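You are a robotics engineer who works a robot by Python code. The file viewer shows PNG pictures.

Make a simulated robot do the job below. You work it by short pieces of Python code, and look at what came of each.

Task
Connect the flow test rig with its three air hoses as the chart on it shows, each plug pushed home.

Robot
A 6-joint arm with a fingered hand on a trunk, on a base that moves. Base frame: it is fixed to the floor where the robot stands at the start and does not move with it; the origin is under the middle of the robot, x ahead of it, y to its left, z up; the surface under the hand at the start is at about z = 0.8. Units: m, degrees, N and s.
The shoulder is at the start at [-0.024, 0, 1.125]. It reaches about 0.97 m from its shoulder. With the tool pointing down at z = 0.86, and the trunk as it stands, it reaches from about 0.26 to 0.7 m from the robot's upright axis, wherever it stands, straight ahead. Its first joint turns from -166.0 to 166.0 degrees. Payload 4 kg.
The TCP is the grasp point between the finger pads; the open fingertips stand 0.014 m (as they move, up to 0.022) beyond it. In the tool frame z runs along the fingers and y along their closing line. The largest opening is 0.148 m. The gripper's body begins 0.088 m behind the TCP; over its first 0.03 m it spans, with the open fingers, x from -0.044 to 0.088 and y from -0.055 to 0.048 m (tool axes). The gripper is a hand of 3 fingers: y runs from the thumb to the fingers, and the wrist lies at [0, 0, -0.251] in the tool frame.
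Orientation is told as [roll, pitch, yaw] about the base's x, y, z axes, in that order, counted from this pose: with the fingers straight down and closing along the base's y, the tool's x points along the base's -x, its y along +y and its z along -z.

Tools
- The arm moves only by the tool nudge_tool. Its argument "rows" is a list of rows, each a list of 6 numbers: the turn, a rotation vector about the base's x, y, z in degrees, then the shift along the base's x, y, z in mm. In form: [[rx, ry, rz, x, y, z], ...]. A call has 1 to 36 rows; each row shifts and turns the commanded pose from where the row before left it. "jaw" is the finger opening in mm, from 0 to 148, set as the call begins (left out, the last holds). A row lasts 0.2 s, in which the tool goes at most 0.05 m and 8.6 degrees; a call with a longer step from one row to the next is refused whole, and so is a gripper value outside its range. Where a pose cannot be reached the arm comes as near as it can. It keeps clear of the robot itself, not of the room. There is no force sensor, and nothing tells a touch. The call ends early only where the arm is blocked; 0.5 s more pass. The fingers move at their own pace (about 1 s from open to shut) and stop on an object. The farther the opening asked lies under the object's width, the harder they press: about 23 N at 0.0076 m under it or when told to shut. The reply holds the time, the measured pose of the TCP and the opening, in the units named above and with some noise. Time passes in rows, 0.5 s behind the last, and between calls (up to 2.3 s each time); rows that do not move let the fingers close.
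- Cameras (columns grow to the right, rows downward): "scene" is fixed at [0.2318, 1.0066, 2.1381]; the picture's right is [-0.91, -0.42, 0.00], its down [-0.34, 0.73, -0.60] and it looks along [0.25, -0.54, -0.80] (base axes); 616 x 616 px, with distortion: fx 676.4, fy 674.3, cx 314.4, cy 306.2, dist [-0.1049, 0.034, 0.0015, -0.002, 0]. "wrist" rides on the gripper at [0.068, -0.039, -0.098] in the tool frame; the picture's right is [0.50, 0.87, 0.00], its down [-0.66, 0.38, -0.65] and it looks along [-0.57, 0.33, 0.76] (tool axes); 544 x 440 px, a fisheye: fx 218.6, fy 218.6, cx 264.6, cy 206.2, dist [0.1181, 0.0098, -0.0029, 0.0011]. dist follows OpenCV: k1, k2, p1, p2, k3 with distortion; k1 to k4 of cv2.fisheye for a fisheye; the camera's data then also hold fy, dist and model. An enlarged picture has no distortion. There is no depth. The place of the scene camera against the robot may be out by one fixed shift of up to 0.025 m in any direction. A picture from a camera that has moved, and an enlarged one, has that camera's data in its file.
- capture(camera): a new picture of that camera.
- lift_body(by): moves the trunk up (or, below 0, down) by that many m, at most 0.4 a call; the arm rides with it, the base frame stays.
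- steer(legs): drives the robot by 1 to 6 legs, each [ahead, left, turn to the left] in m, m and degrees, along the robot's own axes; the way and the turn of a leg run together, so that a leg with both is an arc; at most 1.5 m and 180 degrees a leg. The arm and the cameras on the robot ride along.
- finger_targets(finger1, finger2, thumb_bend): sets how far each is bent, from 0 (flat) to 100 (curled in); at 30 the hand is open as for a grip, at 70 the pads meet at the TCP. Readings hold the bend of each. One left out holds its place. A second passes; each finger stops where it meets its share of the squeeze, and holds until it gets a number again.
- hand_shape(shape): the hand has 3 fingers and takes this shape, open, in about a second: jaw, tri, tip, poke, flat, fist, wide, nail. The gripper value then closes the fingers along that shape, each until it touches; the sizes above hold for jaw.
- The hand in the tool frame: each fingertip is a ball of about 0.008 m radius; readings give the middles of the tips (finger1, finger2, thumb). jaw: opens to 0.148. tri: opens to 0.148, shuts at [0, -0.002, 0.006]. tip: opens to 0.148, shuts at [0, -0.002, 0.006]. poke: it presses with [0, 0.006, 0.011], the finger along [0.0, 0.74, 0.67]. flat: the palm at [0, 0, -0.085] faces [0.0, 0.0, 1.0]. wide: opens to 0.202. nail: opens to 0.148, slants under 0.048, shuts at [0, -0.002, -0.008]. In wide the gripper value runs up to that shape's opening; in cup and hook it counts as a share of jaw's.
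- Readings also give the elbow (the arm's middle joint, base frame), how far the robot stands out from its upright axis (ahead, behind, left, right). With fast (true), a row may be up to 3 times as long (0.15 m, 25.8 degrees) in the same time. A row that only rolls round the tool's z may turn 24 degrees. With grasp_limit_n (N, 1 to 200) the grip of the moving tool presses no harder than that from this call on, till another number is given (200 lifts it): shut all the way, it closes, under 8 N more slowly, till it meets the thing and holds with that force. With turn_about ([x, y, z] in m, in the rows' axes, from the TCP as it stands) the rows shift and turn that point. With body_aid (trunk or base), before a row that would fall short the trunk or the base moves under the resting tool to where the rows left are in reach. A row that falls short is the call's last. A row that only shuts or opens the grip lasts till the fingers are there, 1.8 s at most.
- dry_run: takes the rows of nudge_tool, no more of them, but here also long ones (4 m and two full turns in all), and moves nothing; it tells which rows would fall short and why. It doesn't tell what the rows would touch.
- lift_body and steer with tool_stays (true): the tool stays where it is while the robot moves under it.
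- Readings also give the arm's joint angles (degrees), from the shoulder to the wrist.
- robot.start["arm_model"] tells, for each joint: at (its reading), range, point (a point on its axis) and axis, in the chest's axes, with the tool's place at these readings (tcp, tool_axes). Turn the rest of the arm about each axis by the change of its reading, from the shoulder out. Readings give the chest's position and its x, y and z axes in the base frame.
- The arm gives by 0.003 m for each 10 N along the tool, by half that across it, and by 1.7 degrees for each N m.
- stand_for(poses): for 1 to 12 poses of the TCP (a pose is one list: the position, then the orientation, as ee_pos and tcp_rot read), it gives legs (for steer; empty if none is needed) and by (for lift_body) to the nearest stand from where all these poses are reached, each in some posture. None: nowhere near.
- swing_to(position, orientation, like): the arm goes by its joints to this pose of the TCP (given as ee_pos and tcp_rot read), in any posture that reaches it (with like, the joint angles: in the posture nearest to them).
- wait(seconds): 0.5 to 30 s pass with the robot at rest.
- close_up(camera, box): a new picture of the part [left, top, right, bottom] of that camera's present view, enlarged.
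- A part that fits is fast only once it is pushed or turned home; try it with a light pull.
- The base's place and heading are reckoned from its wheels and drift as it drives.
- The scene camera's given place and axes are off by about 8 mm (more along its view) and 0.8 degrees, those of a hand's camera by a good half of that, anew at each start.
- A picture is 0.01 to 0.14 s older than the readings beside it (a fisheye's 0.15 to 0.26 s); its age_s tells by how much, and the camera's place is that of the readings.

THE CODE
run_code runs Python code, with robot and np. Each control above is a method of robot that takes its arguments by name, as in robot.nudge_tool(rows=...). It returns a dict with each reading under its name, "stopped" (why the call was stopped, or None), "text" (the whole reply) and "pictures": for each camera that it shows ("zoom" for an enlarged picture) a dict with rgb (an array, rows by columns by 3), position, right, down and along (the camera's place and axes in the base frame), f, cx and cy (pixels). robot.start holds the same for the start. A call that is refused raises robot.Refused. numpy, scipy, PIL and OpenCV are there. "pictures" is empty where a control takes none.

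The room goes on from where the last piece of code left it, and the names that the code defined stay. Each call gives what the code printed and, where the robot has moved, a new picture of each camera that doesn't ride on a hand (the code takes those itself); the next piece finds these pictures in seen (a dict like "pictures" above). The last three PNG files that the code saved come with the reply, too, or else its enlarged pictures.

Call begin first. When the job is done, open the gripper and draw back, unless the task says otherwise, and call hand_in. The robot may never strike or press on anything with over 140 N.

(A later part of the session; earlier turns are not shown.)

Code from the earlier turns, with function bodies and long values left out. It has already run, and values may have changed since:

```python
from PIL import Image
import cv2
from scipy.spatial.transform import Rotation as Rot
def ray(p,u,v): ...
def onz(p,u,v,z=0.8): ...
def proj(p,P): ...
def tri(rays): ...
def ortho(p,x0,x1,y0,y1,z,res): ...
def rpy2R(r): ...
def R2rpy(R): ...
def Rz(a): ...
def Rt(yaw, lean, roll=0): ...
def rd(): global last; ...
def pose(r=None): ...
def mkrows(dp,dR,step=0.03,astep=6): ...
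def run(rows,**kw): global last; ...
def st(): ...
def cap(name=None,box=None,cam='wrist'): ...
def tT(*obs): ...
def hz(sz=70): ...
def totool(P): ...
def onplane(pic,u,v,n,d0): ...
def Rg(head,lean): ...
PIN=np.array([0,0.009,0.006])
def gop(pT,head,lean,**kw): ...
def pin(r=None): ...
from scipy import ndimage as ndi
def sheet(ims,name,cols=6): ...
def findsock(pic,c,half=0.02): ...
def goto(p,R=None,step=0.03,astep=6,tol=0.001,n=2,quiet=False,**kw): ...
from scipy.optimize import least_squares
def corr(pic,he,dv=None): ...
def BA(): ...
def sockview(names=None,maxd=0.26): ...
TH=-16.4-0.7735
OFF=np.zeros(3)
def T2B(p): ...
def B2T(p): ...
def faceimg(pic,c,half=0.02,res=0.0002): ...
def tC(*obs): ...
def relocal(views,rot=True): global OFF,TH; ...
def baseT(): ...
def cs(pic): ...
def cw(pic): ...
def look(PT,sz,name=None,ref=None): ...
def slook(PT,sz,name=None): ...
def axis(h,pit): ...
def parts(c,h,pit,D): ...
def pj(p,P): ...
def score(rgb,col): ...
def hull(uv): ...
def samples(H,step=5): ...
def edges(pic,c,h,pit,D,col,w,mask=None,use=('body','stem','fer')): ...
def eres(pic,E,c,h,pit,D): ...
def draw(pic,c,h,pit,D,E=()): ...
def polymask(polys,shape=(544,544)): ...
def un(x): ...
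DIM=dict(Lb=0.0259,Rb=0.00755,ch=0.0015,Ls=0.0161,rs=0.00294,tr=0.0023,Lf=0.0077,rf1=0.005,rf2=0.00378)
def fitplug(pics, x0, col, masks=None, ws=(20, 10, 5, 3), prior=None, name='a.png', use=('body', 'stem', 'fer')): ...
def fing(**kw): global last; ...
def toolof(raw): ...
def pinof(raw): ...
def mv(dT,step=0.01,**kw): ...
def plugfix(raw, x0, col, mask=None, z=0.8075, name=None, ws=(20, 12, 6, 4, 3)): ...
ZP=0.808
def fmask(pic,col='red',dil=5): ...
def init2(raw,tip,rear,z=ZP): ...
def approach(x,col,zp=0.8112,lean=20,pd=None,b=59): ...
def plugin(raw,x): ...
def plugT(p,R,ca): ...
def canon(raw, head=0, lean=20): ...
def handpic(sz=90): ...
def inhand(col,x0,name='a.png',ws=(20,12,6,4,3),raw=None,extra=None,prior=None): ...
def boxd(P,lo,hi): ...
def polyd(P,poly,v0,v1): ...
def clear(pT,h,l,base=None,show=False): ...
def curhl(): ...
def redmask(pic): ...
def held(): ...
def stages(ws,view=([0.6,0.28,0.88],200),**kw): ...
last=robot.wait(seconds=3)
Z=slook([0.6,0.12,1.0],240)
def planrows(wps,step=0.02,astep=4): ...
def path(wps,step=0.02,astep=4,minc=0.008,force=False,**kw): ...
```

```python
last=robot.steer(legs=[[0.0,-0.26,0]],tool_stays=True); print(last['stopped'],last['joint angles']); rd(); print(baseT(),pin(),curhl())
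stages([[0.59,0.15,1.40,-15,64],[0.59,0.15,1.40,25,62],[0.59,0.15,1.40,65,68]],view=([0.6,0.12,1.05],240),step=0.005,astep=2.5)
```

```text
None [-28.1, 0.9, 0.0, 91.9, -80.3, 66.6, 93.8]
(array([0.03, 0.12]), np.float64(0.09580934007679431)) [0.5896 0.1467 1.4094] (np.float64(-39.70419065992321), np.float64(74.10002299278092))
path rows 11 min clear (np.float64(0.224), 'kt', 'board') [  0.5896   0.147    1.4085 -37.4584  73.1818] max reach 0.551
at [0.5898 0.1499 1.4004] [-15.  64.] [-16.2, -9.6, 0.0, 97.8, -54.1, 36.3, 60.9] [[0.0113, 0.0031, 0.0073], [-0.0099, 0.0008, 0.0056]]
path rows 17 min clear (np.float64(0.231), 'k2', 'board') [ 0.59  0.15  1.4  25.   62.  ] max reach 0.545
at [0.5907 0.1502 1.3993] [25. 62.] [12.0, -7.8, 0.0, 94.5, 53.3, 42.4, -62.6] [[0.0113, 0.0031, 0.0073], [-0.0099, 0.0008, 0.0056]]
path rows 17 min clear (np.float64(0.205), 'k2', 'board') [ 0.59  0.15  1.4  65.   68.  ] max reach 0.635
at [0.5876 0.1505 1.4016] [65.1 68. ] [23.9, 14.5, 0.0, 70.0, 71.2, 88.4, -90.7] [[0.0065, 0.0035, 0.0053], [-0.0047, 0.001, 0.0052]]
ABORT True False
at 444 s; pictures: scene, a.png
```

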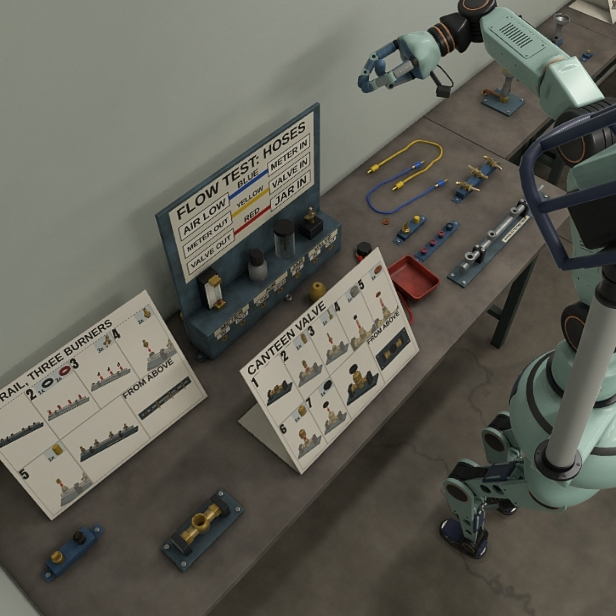

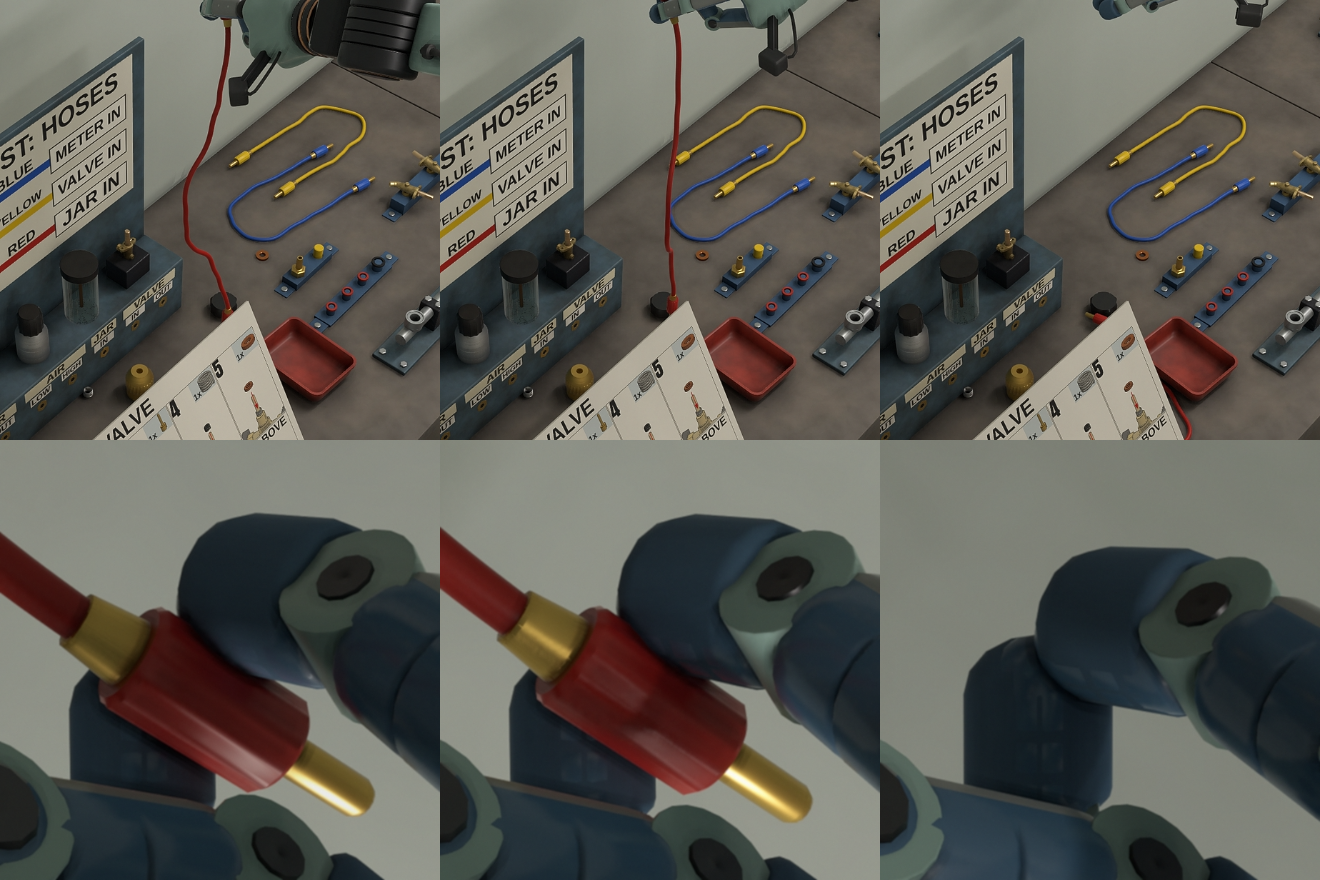

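```python
fing(finger1=58,finger2=58)
path([[0.56,0.13,1.25,20,30],[0.52,0.08,1.10,0,5]],minc=0.005)
K1=cap('a.png')
path([[0.55,0.08,1.0,-70,5]],minc=0.005)
K2=cap('b.png'); slook([0.48,0.15,0.81],150,'c.png');
```

```text
fing [57.0, 57.0, 100.0] [[0.0268, 0.0158, 0.0056], [-0.0274, 0.0167, 0.0056]] None
path rows 24 min clear (np.float64(0.114), 'k1', 'easel') [0.52 0.08 1.1  0.   5.  ] max reach 0.623
at [0.5212 0.0801 1.1003] [0.4 5.1] [5.4, 11.5, 0.0, 96.0, 1.5, 59.9, -6.3] [[0.0285, 0.0157, 0.0061], [-0.0277, 0.0158, 0.0062]]
path rows 18 min clear (np.float64(0.081), 'palm', 'easel') [  0.55   0.08   1.   -70.     5.  ] max reach 0.552
at [0.5507 0.0809 0.9987] [-70.1   4.8] [1.2, 25.1, 0.0, 92.1, -5.6, 54.1, 72.3] [[0.0285, 0.0157, 0.0061], [-0.0277, 0.0158, 0.0062]]
at 456 s; pictures: scene, a.png, b.png, c.png
```

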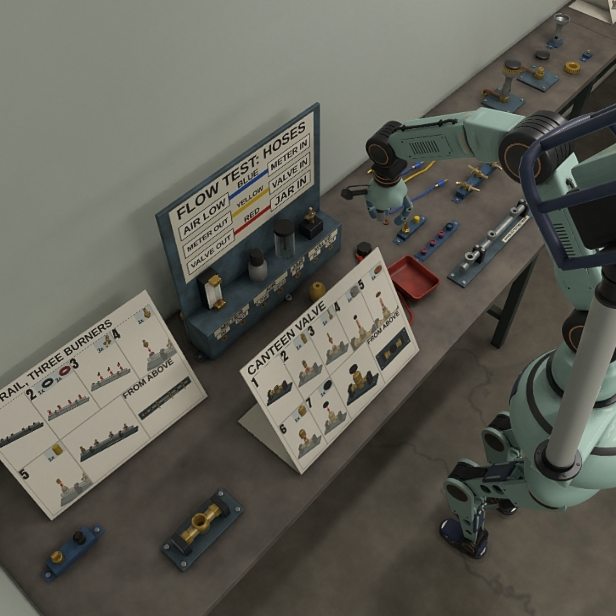

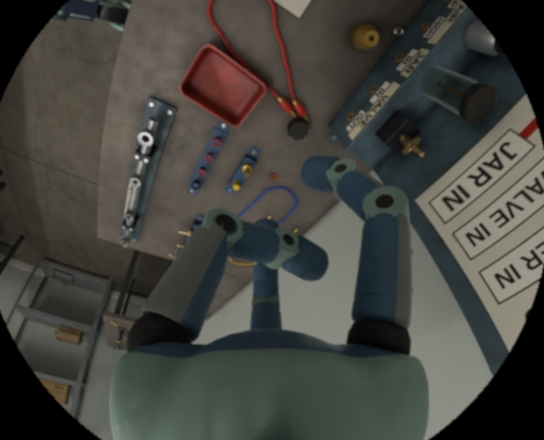

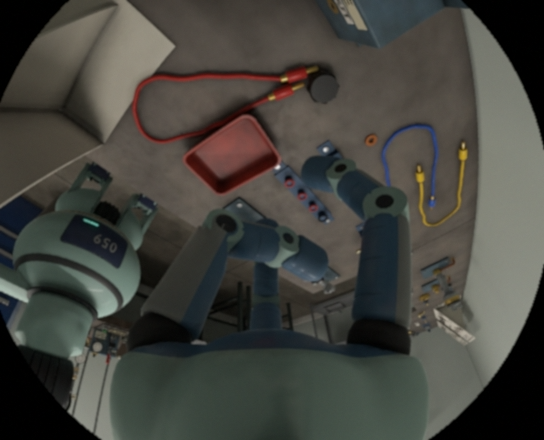

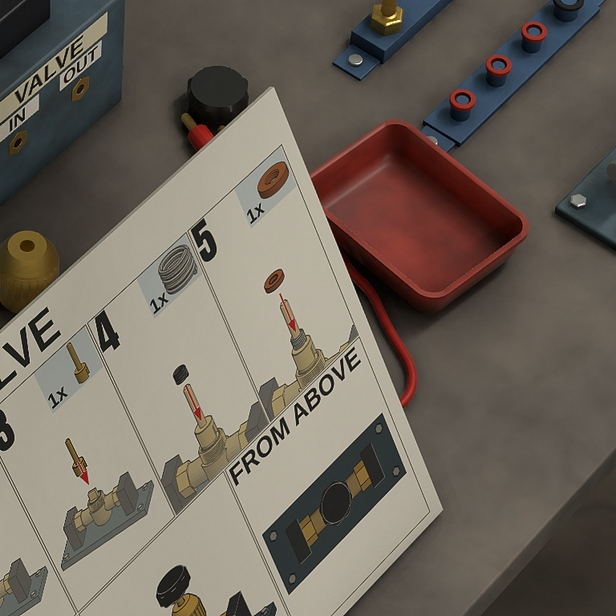

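```python
path([[0.60,0.11,0.90,-10,12]],minc=0.005)
K3=look([0.60,0.08,0.81],130,'a.png'); print(pinof(K3))
path([[0.60,0.03,0.90,-10,12]],minc=0.005)
K4=look([0.60,0.08,0.81],130,'b.png'); K4f=cap('c.png')
```

```text
path rows 16 min clear (np.float64(0.049), 'camarm', 'easel') [  0.5938   0.1064   0.9123 -17.513   11.1   ] max reach 0.552
at [0.6014 0.109  0.9005] [-9.8 12.2] [0.3, 33.7, 0.0, 96.7, -3.9, 30.0, 12.9] [[0.0285, 0.0157, 0.0061], [-0.0277, 0.0158, 0.0062]]
[0.6006 0.1084 0.8991]
path rows 4 min clear (np.float64(0.052), 'cam', 'easel') [ 0.601   0.0893  0.9004 -9.8531 12.15  ] max reach 0.542
at [0.5978 0.0312 0.9   ] [-9.9 11.8] [8.8, 34.4, 0.0, 95.6, 2.5, 30.7, -0.6] [[0.0285, 0.0157, 0.0061], [-0.0277, 0.0158, 0.0062]]
at 461 s; pictures: scene, a.png, b.png, c.png
```

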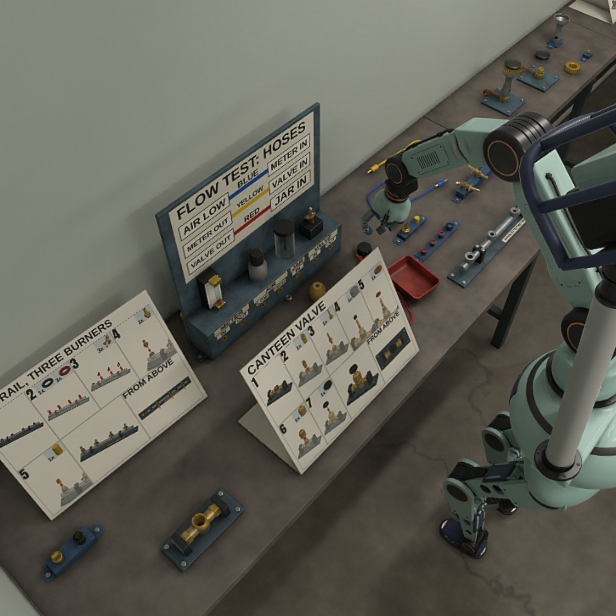

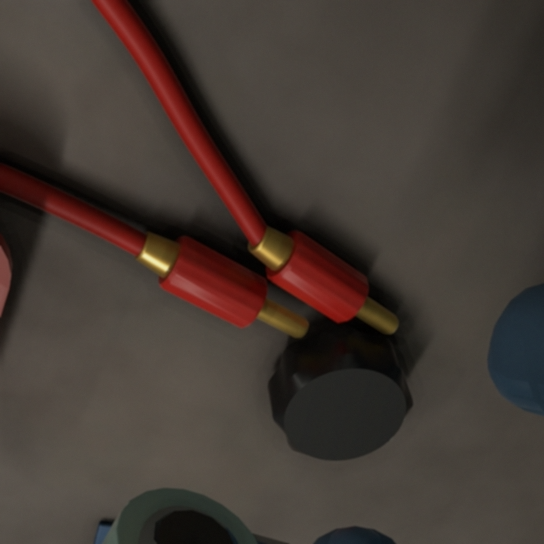

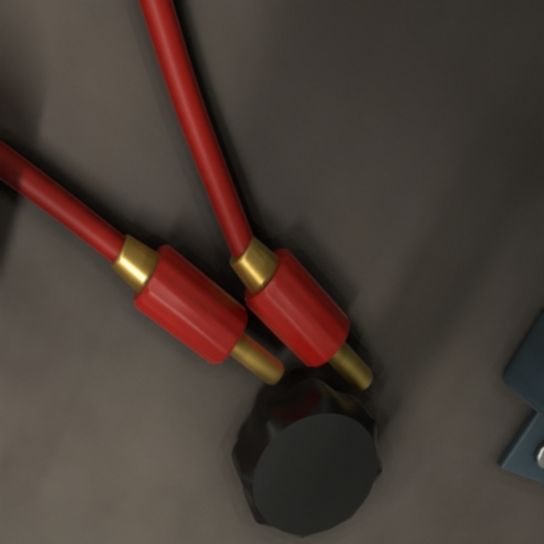

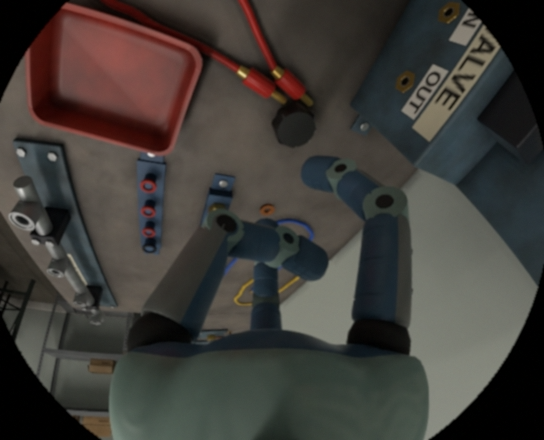

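```python
for nm,p,uvs in (('L',K4,((366,382),(243,252),(205,165),(175,80),(155,0))),('R',K4,((276,376),(120,250),(60,200),(0,155)))):
    print(nm,[B2T(onz(cw(p),*uv,0.8075 if i<2 else 0.805))[:2] for i,uv in enumerate(uvs)])
print('L',[B2T(onz(cw(K2),*uv,0.804))[:2] for uv in ((282,78),(240,75),(200,74),(160,77),(140,88),(134,112),(145,135),(165,141),(200,131),(245,110),(270,97))])
print('cap',tC((K3,345,414),(K4,314,474)))
print('tray',[B2T(onz(cw(K2),*uv,0.832))[:2] for uv in ((250,113),(280,160),(220,193),(184,158))])
print('brass',B2T(onz(cw(K1),371,38,0.846)),'corner',B2T(onz(cw(K2),175,45,0.801)))
```

```text
L [array([0.6363, 0.0736]), array([0.591 , 0.0904]), array([0.5771, 0.1024]), array([0.5662, 0.1131]), array([0.5588, 0.1225])]
R [array([0.6109, 0.0672]), array([0.5632, 0.0813]), array([0.5484, 0.0855]), array([0.5349, 0.089 ])]
L [array([0.593 , 0.0903]), array([0.5545, 0.1281]), array([0.5181, 0.1637]), array([0.4782, 0.1988]), array([0.4472, 0.2106]), array([0.4118, 0.1982]), array([0.3921, 0.1658]), array([0.4061, 0.1373]), array([0.4577, 0.11  ]), array([0.5276, 0.0888]), array([0.5652, 0.0804])]
cap (array([0.6287, 0.0491, 0.8181]), [0.0002, 0.0002])
tray [array([0.5366, 0.0887]), array([0.5225, 0.0071]), array([0.4113, 0.0224]), array([0.4218, 0.1039])]
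brass [0.6196 0.2461 0.8456] corner [0.5216 0.2101 0.8006]
at 461 s; pictures: none, as the robot has not moved
```

```python
fing(finger1=69,finger2=69)
path([[0.55,0.115,0.88,45,0]],minc=0.005); gop([0.549,0.1145,0.83],45,0,step=0.01); G=cap('a.png'); gop([0.549,0.1145,0.8108],45,0,step=0.004); print(pin(),last['fingertips'])
ims=[cap()['rgb']]
for i in range(3):
    mv([0.005,0.016,0],0.004); ims.append(cap()['rgb']); print(pin(),last['fingertips'][:2])
sheet(ims,'b.png',2)
```

```text
fing [69.0, 69.0, 100.0] [[0.0093, 0.0048, 0.0059], [-0.0093, 0.005, 0.0055]] None
path rows 15 min clear (np.float64(0.052), 'cam', 'easel') [ 0.5564  0.1038  0.8827 37.6794  1.5734] max reach 0.542
at [0.5527 0.1126 0.8797] [44.8  0.3] [1.6, 35.7, 0.0, 95.3, 0.4, 41.2, -46.6] [[0.0093, 0.0048, 0.0059], [-0.0093, 0.005, 0.0055]]
[0.5491 0.114  0.811 ] [[0.0093, 0.0048, 0.0059], [-0.0093, 0.005, 0.0055], [0.0002, 0.0264, -0.0416]]
[0.5537 0.134  0.8092] [[0.0093, 0.0048, 0.0059], [-0.0093, 0.005, 0.0055]]
[0.5598 0.1468 0.808 ] [[0.0091, 0.0029, 0.0056], [-0.0078, 0.0046, 0.0058]]
[0.5645 0.1636 0.81  ] [[0.0091, 0.0029, 0.0056], [-0.0078, 0.0046, 0.0058]]
at 479 s; pictures: scene, a.png, b.png
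```

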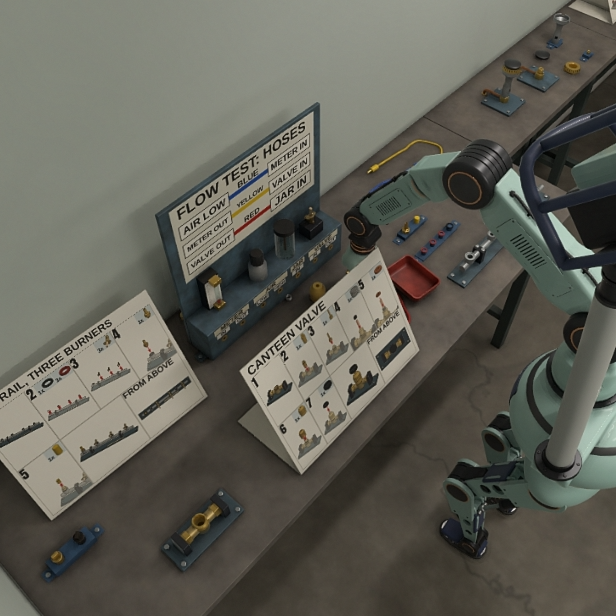

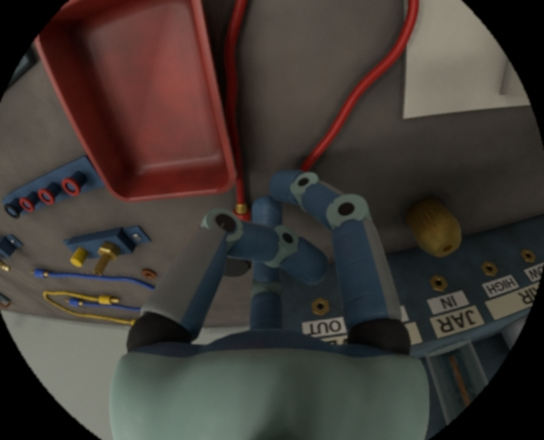

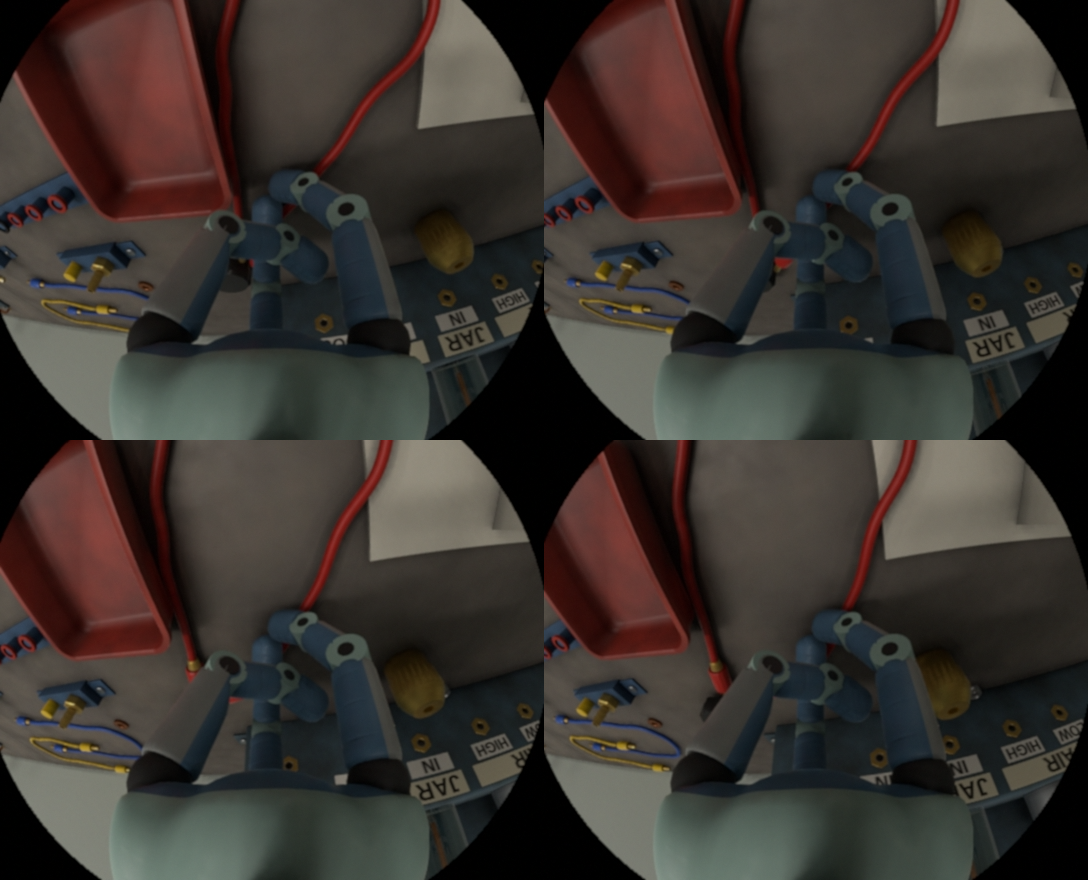

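```python
mv([-0.002,-0.006,0.0],0.003); mv([0,0,0.05],0.01); fing(finger1=58,finger2=58)
path([[0.60,0.10,0.89,-20,15]],minc=0.005)
K5=cap('b.png'); K6=look([0.61,0.14,0.81],130,'a.png',cw(K5))
```

```text
fing [57.0, 57.0, 99.0] [[0.0274, 0.0159, 0.0057], [-0.027, 0.0167, 0.0066]] None
path rows 17 min clear (np.float64(0.009), 'cam', 'easel') [ 0.5658  0.15    0.8629 37.1728  1.7647] max reach 0.551
at [0.6008 0.1033 0.8922] [-19.6  15.2] [-0.8, 34.1, 0.0, 98.8, -12.8, 25.8, 31.4] [[0.0274, 0.0159, 0.0057], [-0.027, 0.0167, 0.0066]]
at 488 s; pictures: scene, b.png, a.png
```

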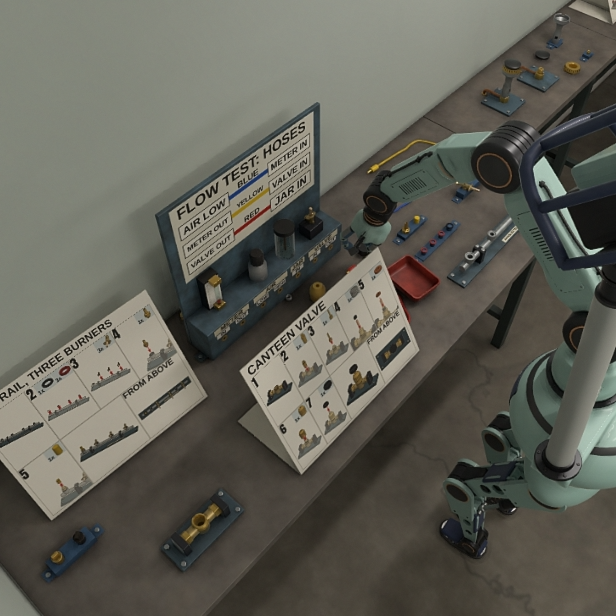

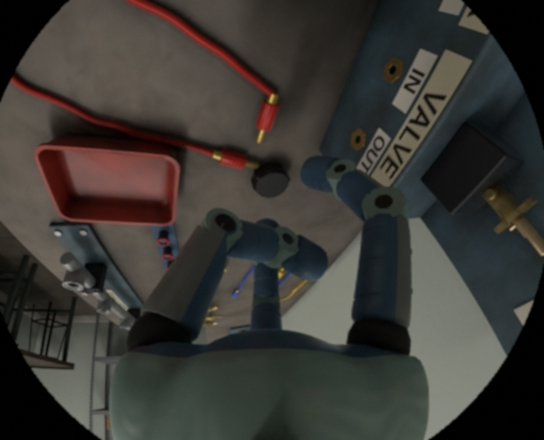

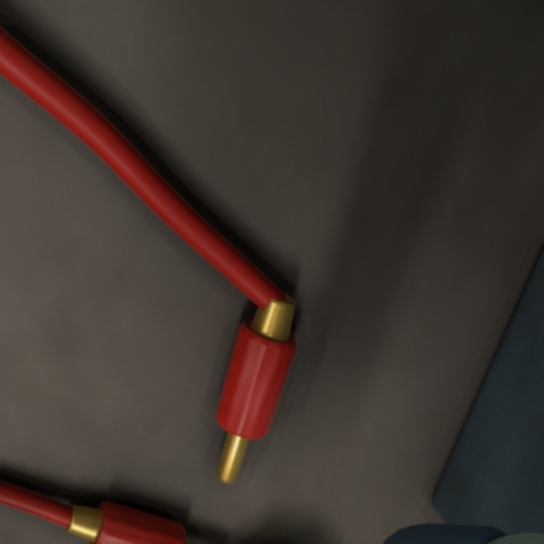

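```python
x=plugfix(K6,init2(K6,(228,478),(277,303)),'red',fmask(K6),ZP)
tip=x[:3]+0.016*axis(x[3],0); tail=x[:3]-0.0336*axis(x[3],0); print(tip,tail)
fing(finger1=70,finger2=70)
s=x[:3]+0.004*axis(x[3],0); n=axis(x[3]+90,0); p0=s-0.018*n; print(p0)
clear([p0[0],p0[1],0.811],x[3]+90,0,show=True)
```

```text
len 0.04697278083101296
plug [0.6095 0.1092 0.808 ] -94.45388031344126 n 69 med 0.5960373623682926 mean -0.501295832971294
[0.6083 0.0933 0.808 ] [0.6121 0.1427 0.808 ]
fing [69.0, 69.0, 100.0] [[0.0081, 0.0047, 0.0062], [-0.0089, 0.0049, 0.0059]] None
[0.5912 0.1067 0.808 ]
reach 0.582 [(np.float64(0.048), 'cam', 'easel'), (np.float64(0.048), 'palm', 'block'), (np.float64(0.054), 'palm', 'items')]
at 489 s; pictures: scene
```

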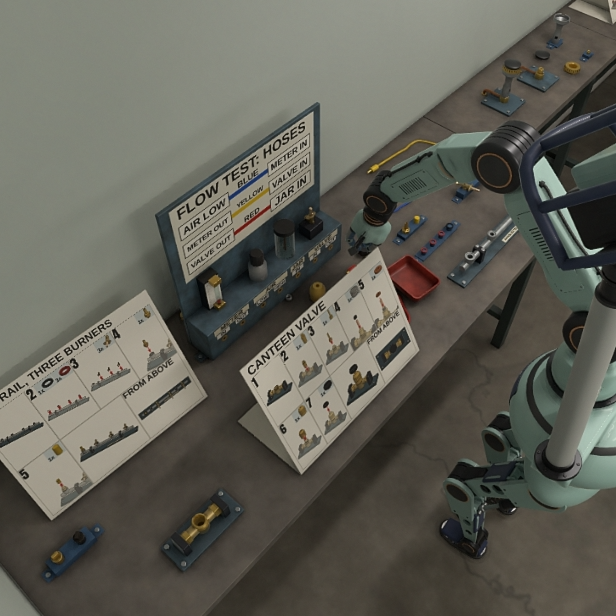

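```python
fing(finger1=58,finger2=58)
cen=x[:3]-0.013*axis(x[3],0)
h=-60; p0=cen-0.005*axis(h,0)
path([[p0[0],p0[1],0.85,h,8]],minc=0.005); gop([p0[0],p0[1],0.822],h,8,step=0.008); ims=[handpic(130)['rgb']]
gop([p0[0],p0[1],0.8118],h,8,step=0.004); ims.append(handpic(130)['rgb'])
fing(finger1=62,finger2=62); ims.append(handpic(130)['rgb'])
sheet(ims,'a.png',3)
```

```text
fing [57.0, 57.0, 100.0] [[0.027, 0.016, 0.0061], [-0.0279, 0.0157, 0.0064]] None
path rows 11 min clear (np.float64(0.018), 'k1', 'block') [  0.608    0.1265   0.85   -60.       8.    ] max reach 0.585
at [0.6076 0.1257 0.8497] [-60.3   8.2] [-4.3, 44.3, 0.0, 84.4, -12.2, 41.1, 73.5] [[0.027, 0.016, 0.0061], [-0.0281, 0.0156, 0.0059]]
fing [62.0, 62.0, 100.0] [[0.0202, 0.0118, 0.0059], [-0.0201, 0.011, 0.0055]] None
at 500 s; pictures: scene, a.png
```

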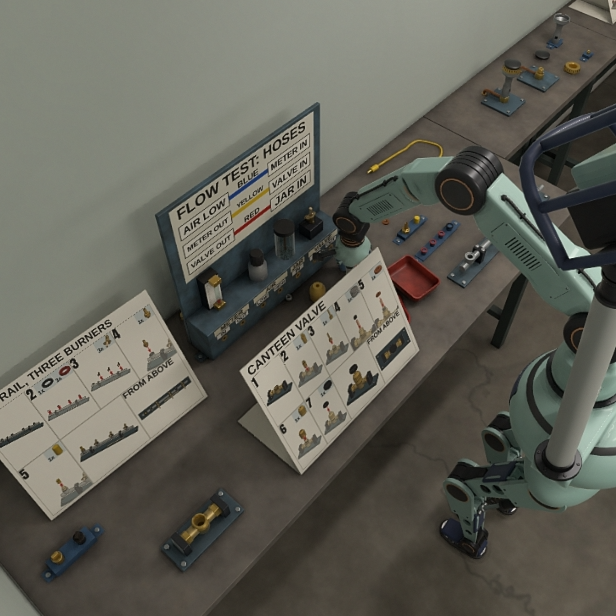

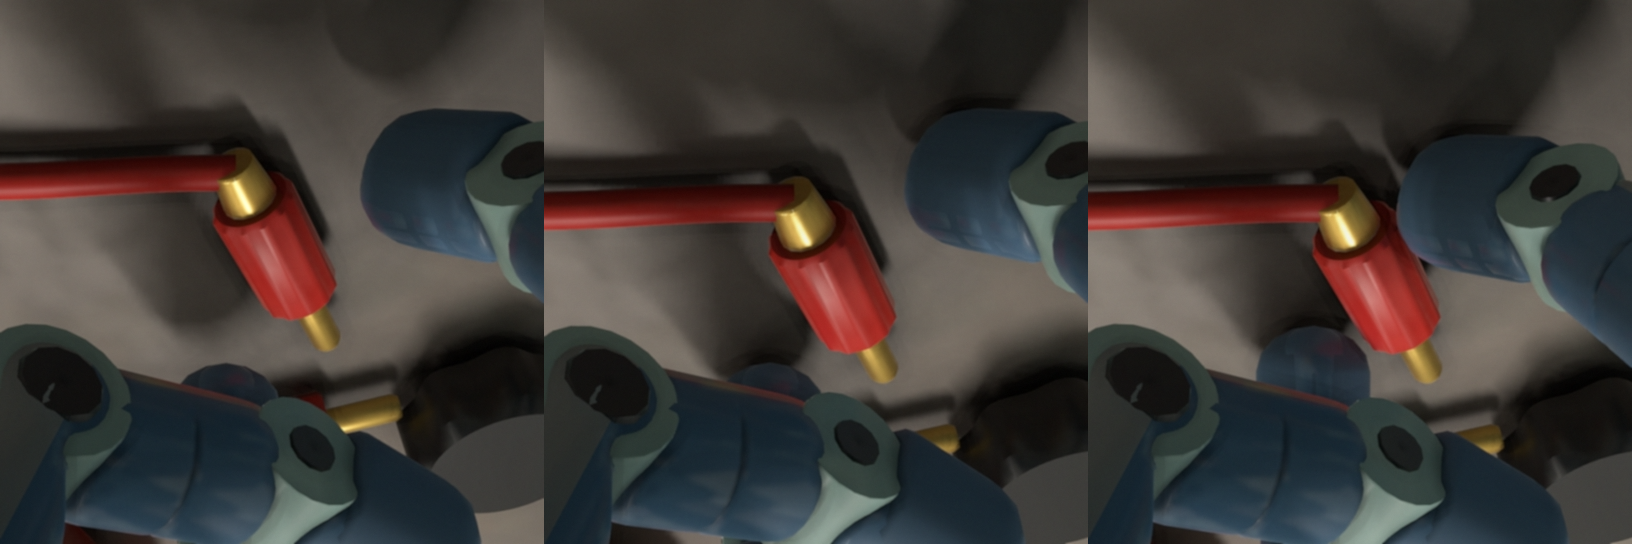

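```python
fing(finger1=64,finger2=64); ims=[handpic(130)['rgb']]
for hp,h in ((-70,-40),(-45,-15),(-20,10)):
    c=tail+0.0205*axis(hp,0)
    path([[c[0],c[1],0.812,h,8]],step=0.003,astep=3,minc=0.003); ims.append(handpic(130)['rgb'])
sheet(ims,'a.png',2)
```

```text
fing [64.0, 64.0, 100.0] [[0.0172, 0.0097, 0.006], [-0.017, 0.0085, 0.006]] None
path rows 7 min clear (np.float64(0.015), 'k1', 'block') [  0.6157   0.1244   0.812  -45.6298   8.0286] max reach 0.586
at [0.6181 0.1227 0.8122] [-40.1   8.1] [-2.9, 48.0, 0.0, 84.3, -10.4, 34.6, 51.3] [[0.0172, 0.0097, 0.006], [-0.017, 0.0085, 0.006]]
path rows 9 min clear (np.float64(0.016), 'k1', 'block') [  0.619    0.1233   0.8122 -37.3148   8.0889] max reach 0.584
at [0.6288 0.1276 0.8107] [-15.4   7.6] [-1.8, 48.3, 0.0, 83.9, -4.7, 33.0, 20.8] [[0.0172, 0.0097, 0.006], [-0.017, 0.0085, 0.006]]
path rows 9 min clear (np.float64(0.02), 'k1', 'block') [  0.6291   0.1285   0.8108 -12.5815   7.6445] max reach 0.587
at [0.63   0.1373 0.8128] [10.6  8.1] [-0.6, 48.1, 0.0, 84.2, 2.7, 32.2, -12.1] [[0.0172, 0.0097, 0.006], [-0.017, 0.0085, 0.006]]
at 509 s; pictures: scene, a.png
```

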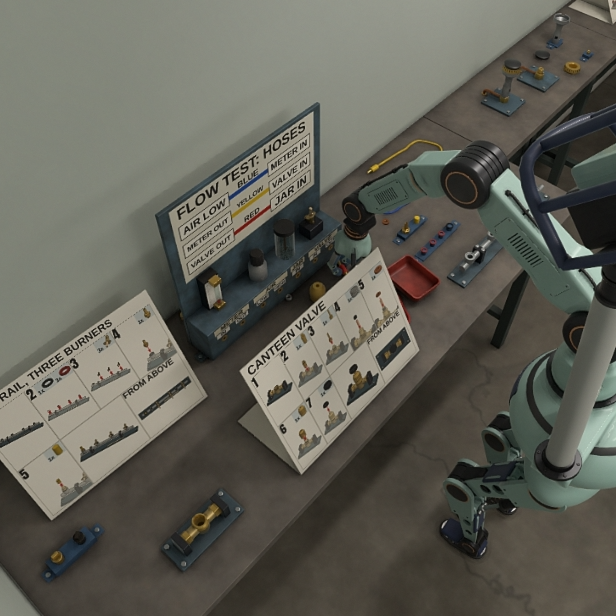

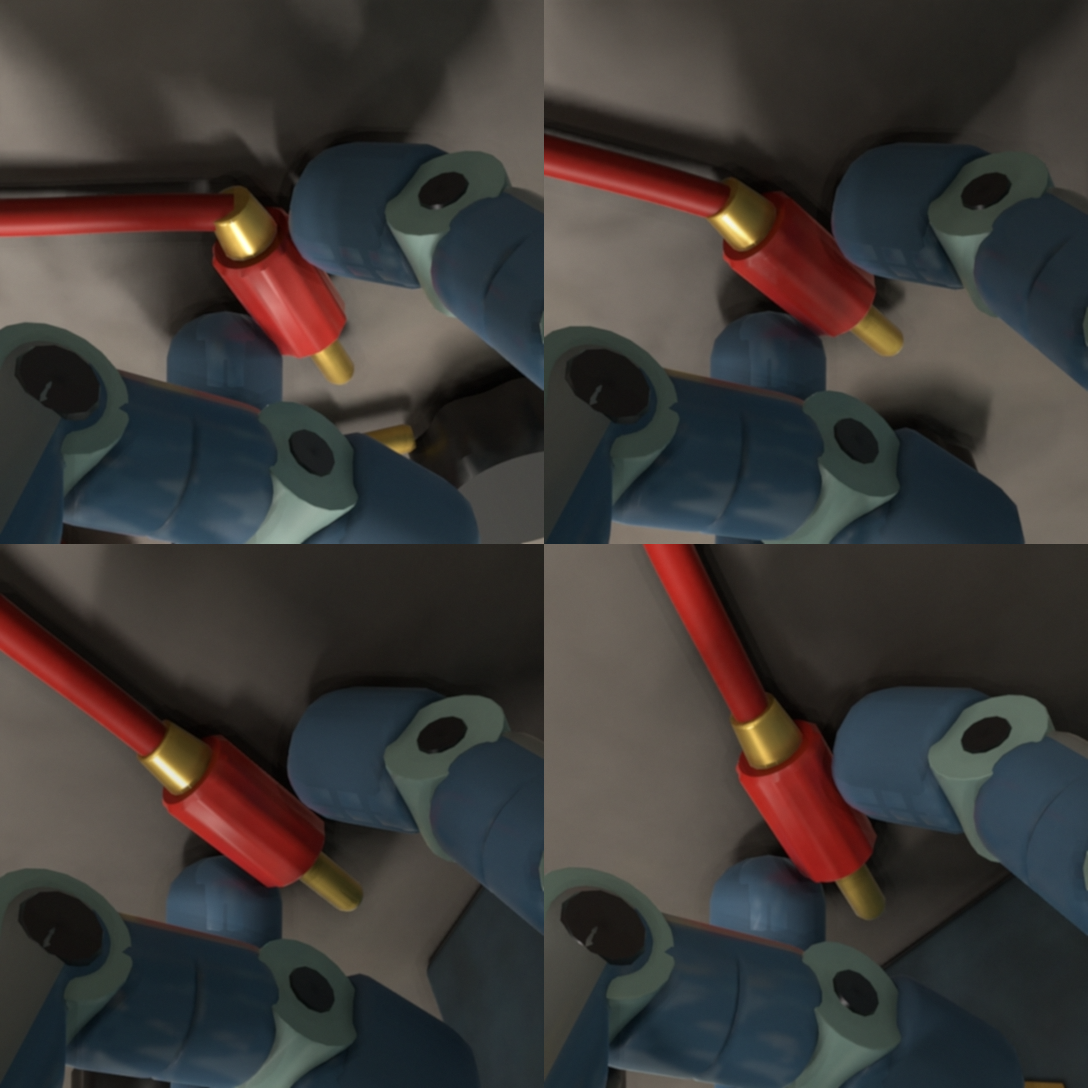

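```python
fing(finger1=59,finger2=59); mv([0,0,0.022],0.006)
path([[0.625,0.135,0.835,-25,20]],step=0.01,minc=0.005)
G=look([0.63,0.13,0.808],100,'b.png')
print(proj(cw(G),T2B([0.63,0.13,0.808])))
def autoinit(raw,col,guess,z=ZP,rng=0.02,hr=50):
    p=cw(raw); m=fmask(raw,col,1); sb=score(raw['rgb'],col); sg=score(raw['rgb'],'gold')
    best=(-1e9,None)
    ss=np.array([-0.022,-0.017,-0.012,-0.007,-0.003]); 
    for h in np.arange(guess[3]-hr,guess[3]+hr+1,3):
        a=axis(h,0); l=axis(h+90,0)
        Pin=np.array([s*a+w*l for s in ss for w in (-0.006,0,0.006)]); Pg=np.array([s*a for s in (0.006,0.009,0.012,0.0145,-0.029,-0.032)])
        Po=np.array([s*a+w*l for s in ss for w in (-0.0125,0.0125)]+[0.021*a,0.01*a+0.007*l,0.01*a-0.007*l])
        g=np.arange(-rng,rng+1e-9,0.001); C=np.stack(np.meshgrid(guess[0]+g,guess[1]+g,[z]),-1).reshape(-1,3)
        def smp(im,P):
            Q=(C[:,None]+P[None]).reshape(-1,3)@Rz(TH).T+OFF; uv=pj(p,Q)
            return ndi.map_coordinates(im,[uv[:,1],uv[:,0]],order=0,mode='constant').reshape(len(C),-1)
        sc=np.clip(smp(sb,Pin),0,.15).mean(1)+np.clip(smp(sg,Pg),0,.15).mean(1)-np.clip(np.maximum(smp(sb,Po),smp(sg,Po)),0.04,.15).mean(1)
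        i=np.argmax(sc)
        if sc[i]>best[0]: best=(sc[i],np.r_[C[i],h,0])
    return best[1]
x=autoinit(G,'red',[0.645,0.125,0,-25]); print(x); x=plugfix(G,x,'red',fmask(G),ZP,name='a.png')
```

```text
fing [59.0, 59.0, 100.0] [[0.0245, 0.0145, 0.0056], [-0.0252, 0.0139, 0.0062]] None
path rows 10 min clear (np.float64(0.004), 'wrist', 'easel') [  0.625   0.135   0.835 -25.     20.   ] max reach 0.579
NOT RUN
[[271.409  279.4849]]
[  0.641   0.132   0.808 -30.      0.   ]
plug [0.6392 0.1337 0.808 ] -25.530217501837424 n 109 med 0.7616547778918914 mean -0.31272500673172743
at 511 s; pictures: scene, b.png, a.png
```

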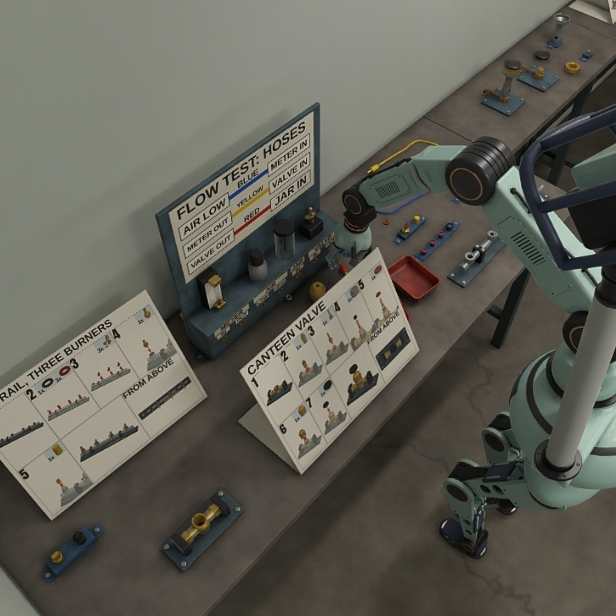

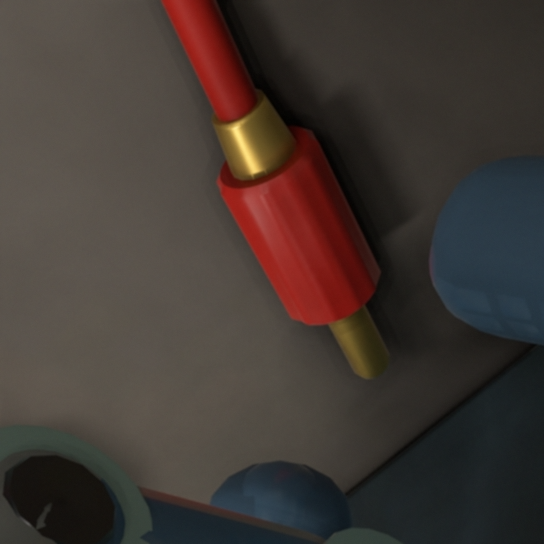

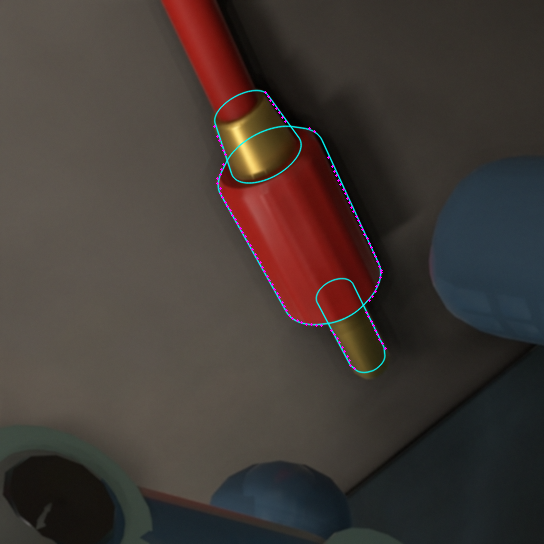

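```python
def approach(x,col,zp=0.8105,lean=20,pd=0.0165,b=59,minc=0.006,hz=0.835):
    fing(finger1=b,finger2=b)
    pt=x[:3]-pd*axis(x[3],0)
    c=clear([pt[0],pt[1],zp],x[3],lean,show=True)
    if c[0]<minc: print('NO ROOM'); return None,None
    if not path([[pt[0],pt[1],hz,x[3],lean]],step=0.012,minc=minc): return None,None
    gop([pt[0],pt[1],0.819],x[3],lean,step=0.005)
    G=look(pt+0.005*axis(x[3],0),90); x=plugfix(G,x,col,fmask(G,col),ZP,name='a.png')
    d=x[:3]-pd*axis(x[3],0)-pinof(G); d[2]=zp-0.5*(pinof(G)[2]+pin()[2]); print('corr',d,'dh',x[3]-curhl()[0])
    if np.linalg.norm(d[:2])>0.006: print('BIG'); return None,None
    mv(d,0.004); G=handpic(); print('pin',pin(),pinof(G))
    return x,G
x1,G=approach(x,'red',lean=10,pd=0.014)
if x1 is not None:
    ims=[G['rgb']]; fing(finger1=67,finger2=67); ims.append(handpic()['rgb']); print(pin())
    mv([0,0,0.008],0.002); ims.append(handpic()['rgb']); print(last['fingertips'])
    sheet(ims,'b.png',3)
```

```text
fing [59.0, 59.0, 100.0] [[0.0245, 0.0145, 0.0056], [-0.0252, 0.0139, 0.0062]] None
reach 0.58 [(np.float64(0.016), 'k1', 'block'), (np.float64(0.03), 'palm', 'block'), (np.float64(0.033), 'tt', 'block')]
path rows 10 min clear (np.float64(0.016), 'k1', 'block') [  0.6265   0.1397   0.835  -25.5302  10.    ] max reach 0.583
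at [0.6254 0.1399 0.8335] [-25.7  10. ] [-4.1, 45.1, 0.0, 86.5, -10.1, 32.5, 38.0] [[0.0245, 0.0145, 0.0056], [-0.0252, 0.0139, 0.0062]]
plug [0.6385 0.1321 0.808 ] -27.075786167581718 n 142 med 0.604569887231662 mean -0.26362437444894476
corr [ 0.     -0.0011 -0.0083] dh -1.671595507658516
pin [0.6263 0.1383 0.8108] [0.6262 0.1388 0.8102]
fing [66.0, 66.0, 100.0] [[0.0132, 0.0061, 0.007], [-0.0127, 0.0065, 0.0062]] None
[0.6264 0.1382 0.811 ]
[[0.0132, 0.0064, 0.0057], [-0.0127, 0.0065, 0.0062], [0.0002, 0.0284, -0.038]]
at 523 s; pictures: scene, a.png, b.png
```

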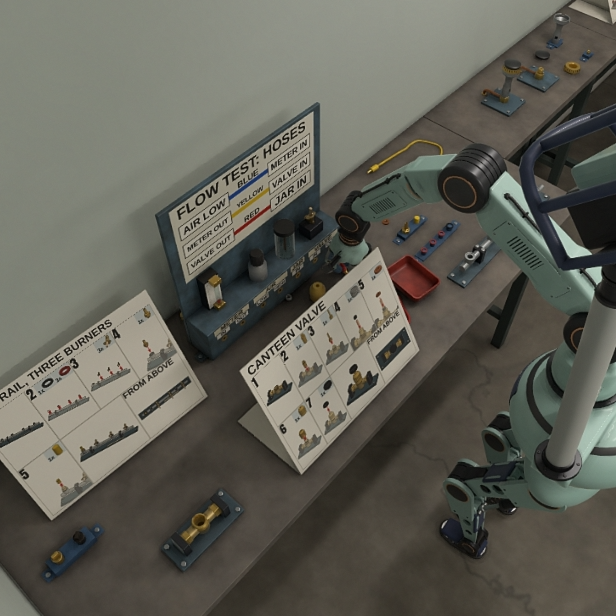

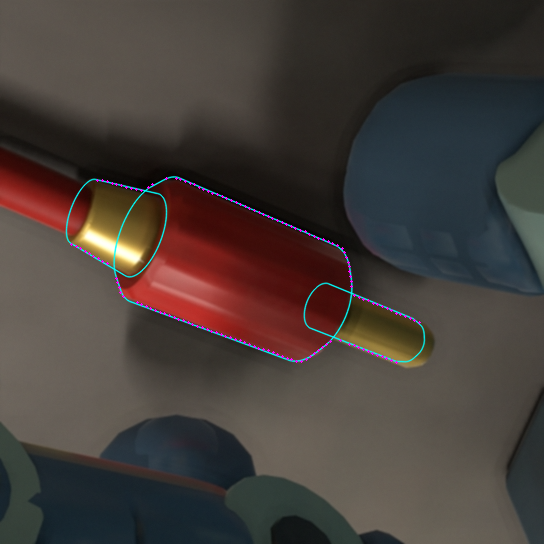

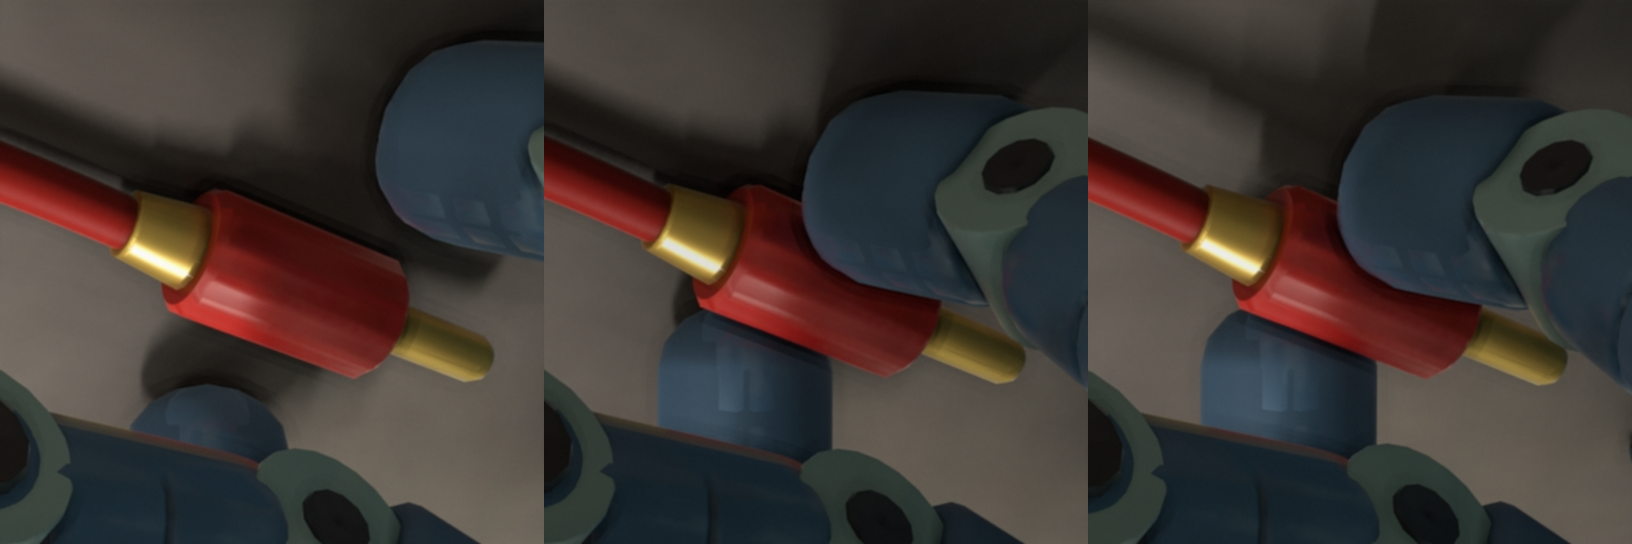

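```python
def edges(pic,c,h,pit,D,col,w,mask=None,use=('body','stem','fer')):
    PP={k:hull(pj(pic,v)) for k,v in parts(c,h,pit,D).items()}; E=[]
    a2=np.diff(pj(pic,np.array([T2B(c),T2B(c+0.01*axis(h,pit))])),axis=0)[0]; a2/=np.linalg.norm(a2)
    behind=(T2B(c)-pic['position'])@(Rz(TH)@axis(h,pit))>0.02
    for k in use:
        sc=score(pic['rgb'],col if k=='body' else 'gold'); ts=np.arange(-w,w+.01,0.5)
        for q,n in samples(PP[k]):
            ins=[j for j in PP if j!=k and cv2.pointPolygonTest(PP[j].reshape(-1,1,2),(float(q[0]),float(q[1])),True)>-3]
            if ins and not(k=='fer' and ins==['body'] and behind and col!='yellow'): continue
            if k=='fer' and n@a2<-0.5: continue
            if not(w+2<q[0]<pic['rgb'].shape[1]-w-2 and w+2<q[1]<pic['rgb'].shape[0]-w-2): continue
            if mask is not None and mask[int(q[1]),int(q[0])]: continue
            pr=ndi.map_coordinates(sc,[q[1]+ts*n[1],q[0]+ts*n[0]],order=1); g=-(pr[4:]-pr[:-4]); i=int(np.argmax(g))
            if g[i]<0.02 or i==0 or i==len(g)-1: continue
            d=0.5*(g[i-1]-g[i+1])/(g[i-1]-2*g[i]+g[i+1]-1e-9)
            E.append((k,q+n*(ts[i+2]+d*0.5),n))
    return E
def fmask(pic,col='red',dil=3):
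    f=cv2.GaussianBlur(pic['rgb'].astype(np.float32),(0,0),1.2); R,G,B=f[...,0],f[...,1],f[...,2]; s=R+G+B+20
    m=((B-R)/s>0.07)|((G-R)/s>0.05)
    if col=='blue': m&=ndi.binary_erosion((B-G)/s<0.13,iterations=3); m=ndi.binary_opening(m,iterations=3)
    return ndi.binary_dilation(m,iterations=dil)
def inhand(col,x0,lean,name='a.png',ws=(16,10,6,4,3),raw=None,lat=0.0,latsd=0.0004,hsd=2.0,h0=0,extra=None,dims=()):
    raw=raw or handpic(); p=cw(canon(raw,0,lean)); m=fmask(raw,col)
    if extra is not None: m|=extra
    x=np.r_[x0[:5],[DIM[k] for k in dims]]
    for w in ws:
        D=dict(DIM,**dict(zip(dims,x[5:]))); E=edges(p,x[:3],x[3],x[4],D,col,w,m)
        def res(x):
            D=dict(DIM,**dict(zip(dims,x[5:]))); r=eres(p,E,x[:3],x[3],x[4],D); s=max(w/4,1.0); r=np.sign(r)*np.sqrt(np.log1p((r/s)**2))*0.4
            a=axis(x[3],x[4]); pc=x[:3]-a*(x[0]+0.003)/a[0]
            return np.r_[r,(pc[1]-lat)/latsd,(x[3]-h0)/hsd]
        s=least_squares(res,x,x_scale=[.001]*3+[1,1]+[.001]*len(dims)); x=s.x
    D=dict(DIM,**dict(zip(dims,x[5:])))
    tip=x[:3]+D['Ls']*axis(x[3],x[4]); print('inhand c',(x[:3]*1000).round(1),'h,p',x[3:5].round(1),'tip',(tip*1000).round(1),'n',len(E),'pri',s.fun[-2:].round(1),x[5:]*1000)
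    if name: Image.fromarray(draw(p,x[:3],x[3],x[4],D,E)).save(name)
    return x[:5],raw
print(inhand('red',[0.012,0,-0.003,0,0],10,'a.png',dims=('Ls','Lb','Lf'))[0])
xh,raw=inhand('red',[0.012,0,-0.003,0,0],10,'b.png')
xh_,raw=inhand('red',xh,10,None,latsd=0.01,hsd=20)
```

```text
inhand c [12.9 -0.4 -1.7] h,p [-1.4  1.5] tip [27.  -0.7 -1.3] n 77 pri [-0.  -0.7] [14.0756 25.5965  6.4807]
[ 0.0129 -0.0004 -0.0017 -1.3706  1.4923]
inhand c [12.8 -0.1 -1.4] h,p [0.  2.6] tip [28.9 -0.1 -0.7] n 77 pri [-0.3  0. ] []
inhand c [14.9 -2.  -3.2] h,p [0.8 6. ] tip [30.9 -1.8 -1.5] n 125 pri [-0.2  0. ] []
at 523 s; pictures: a.png, b.png
```

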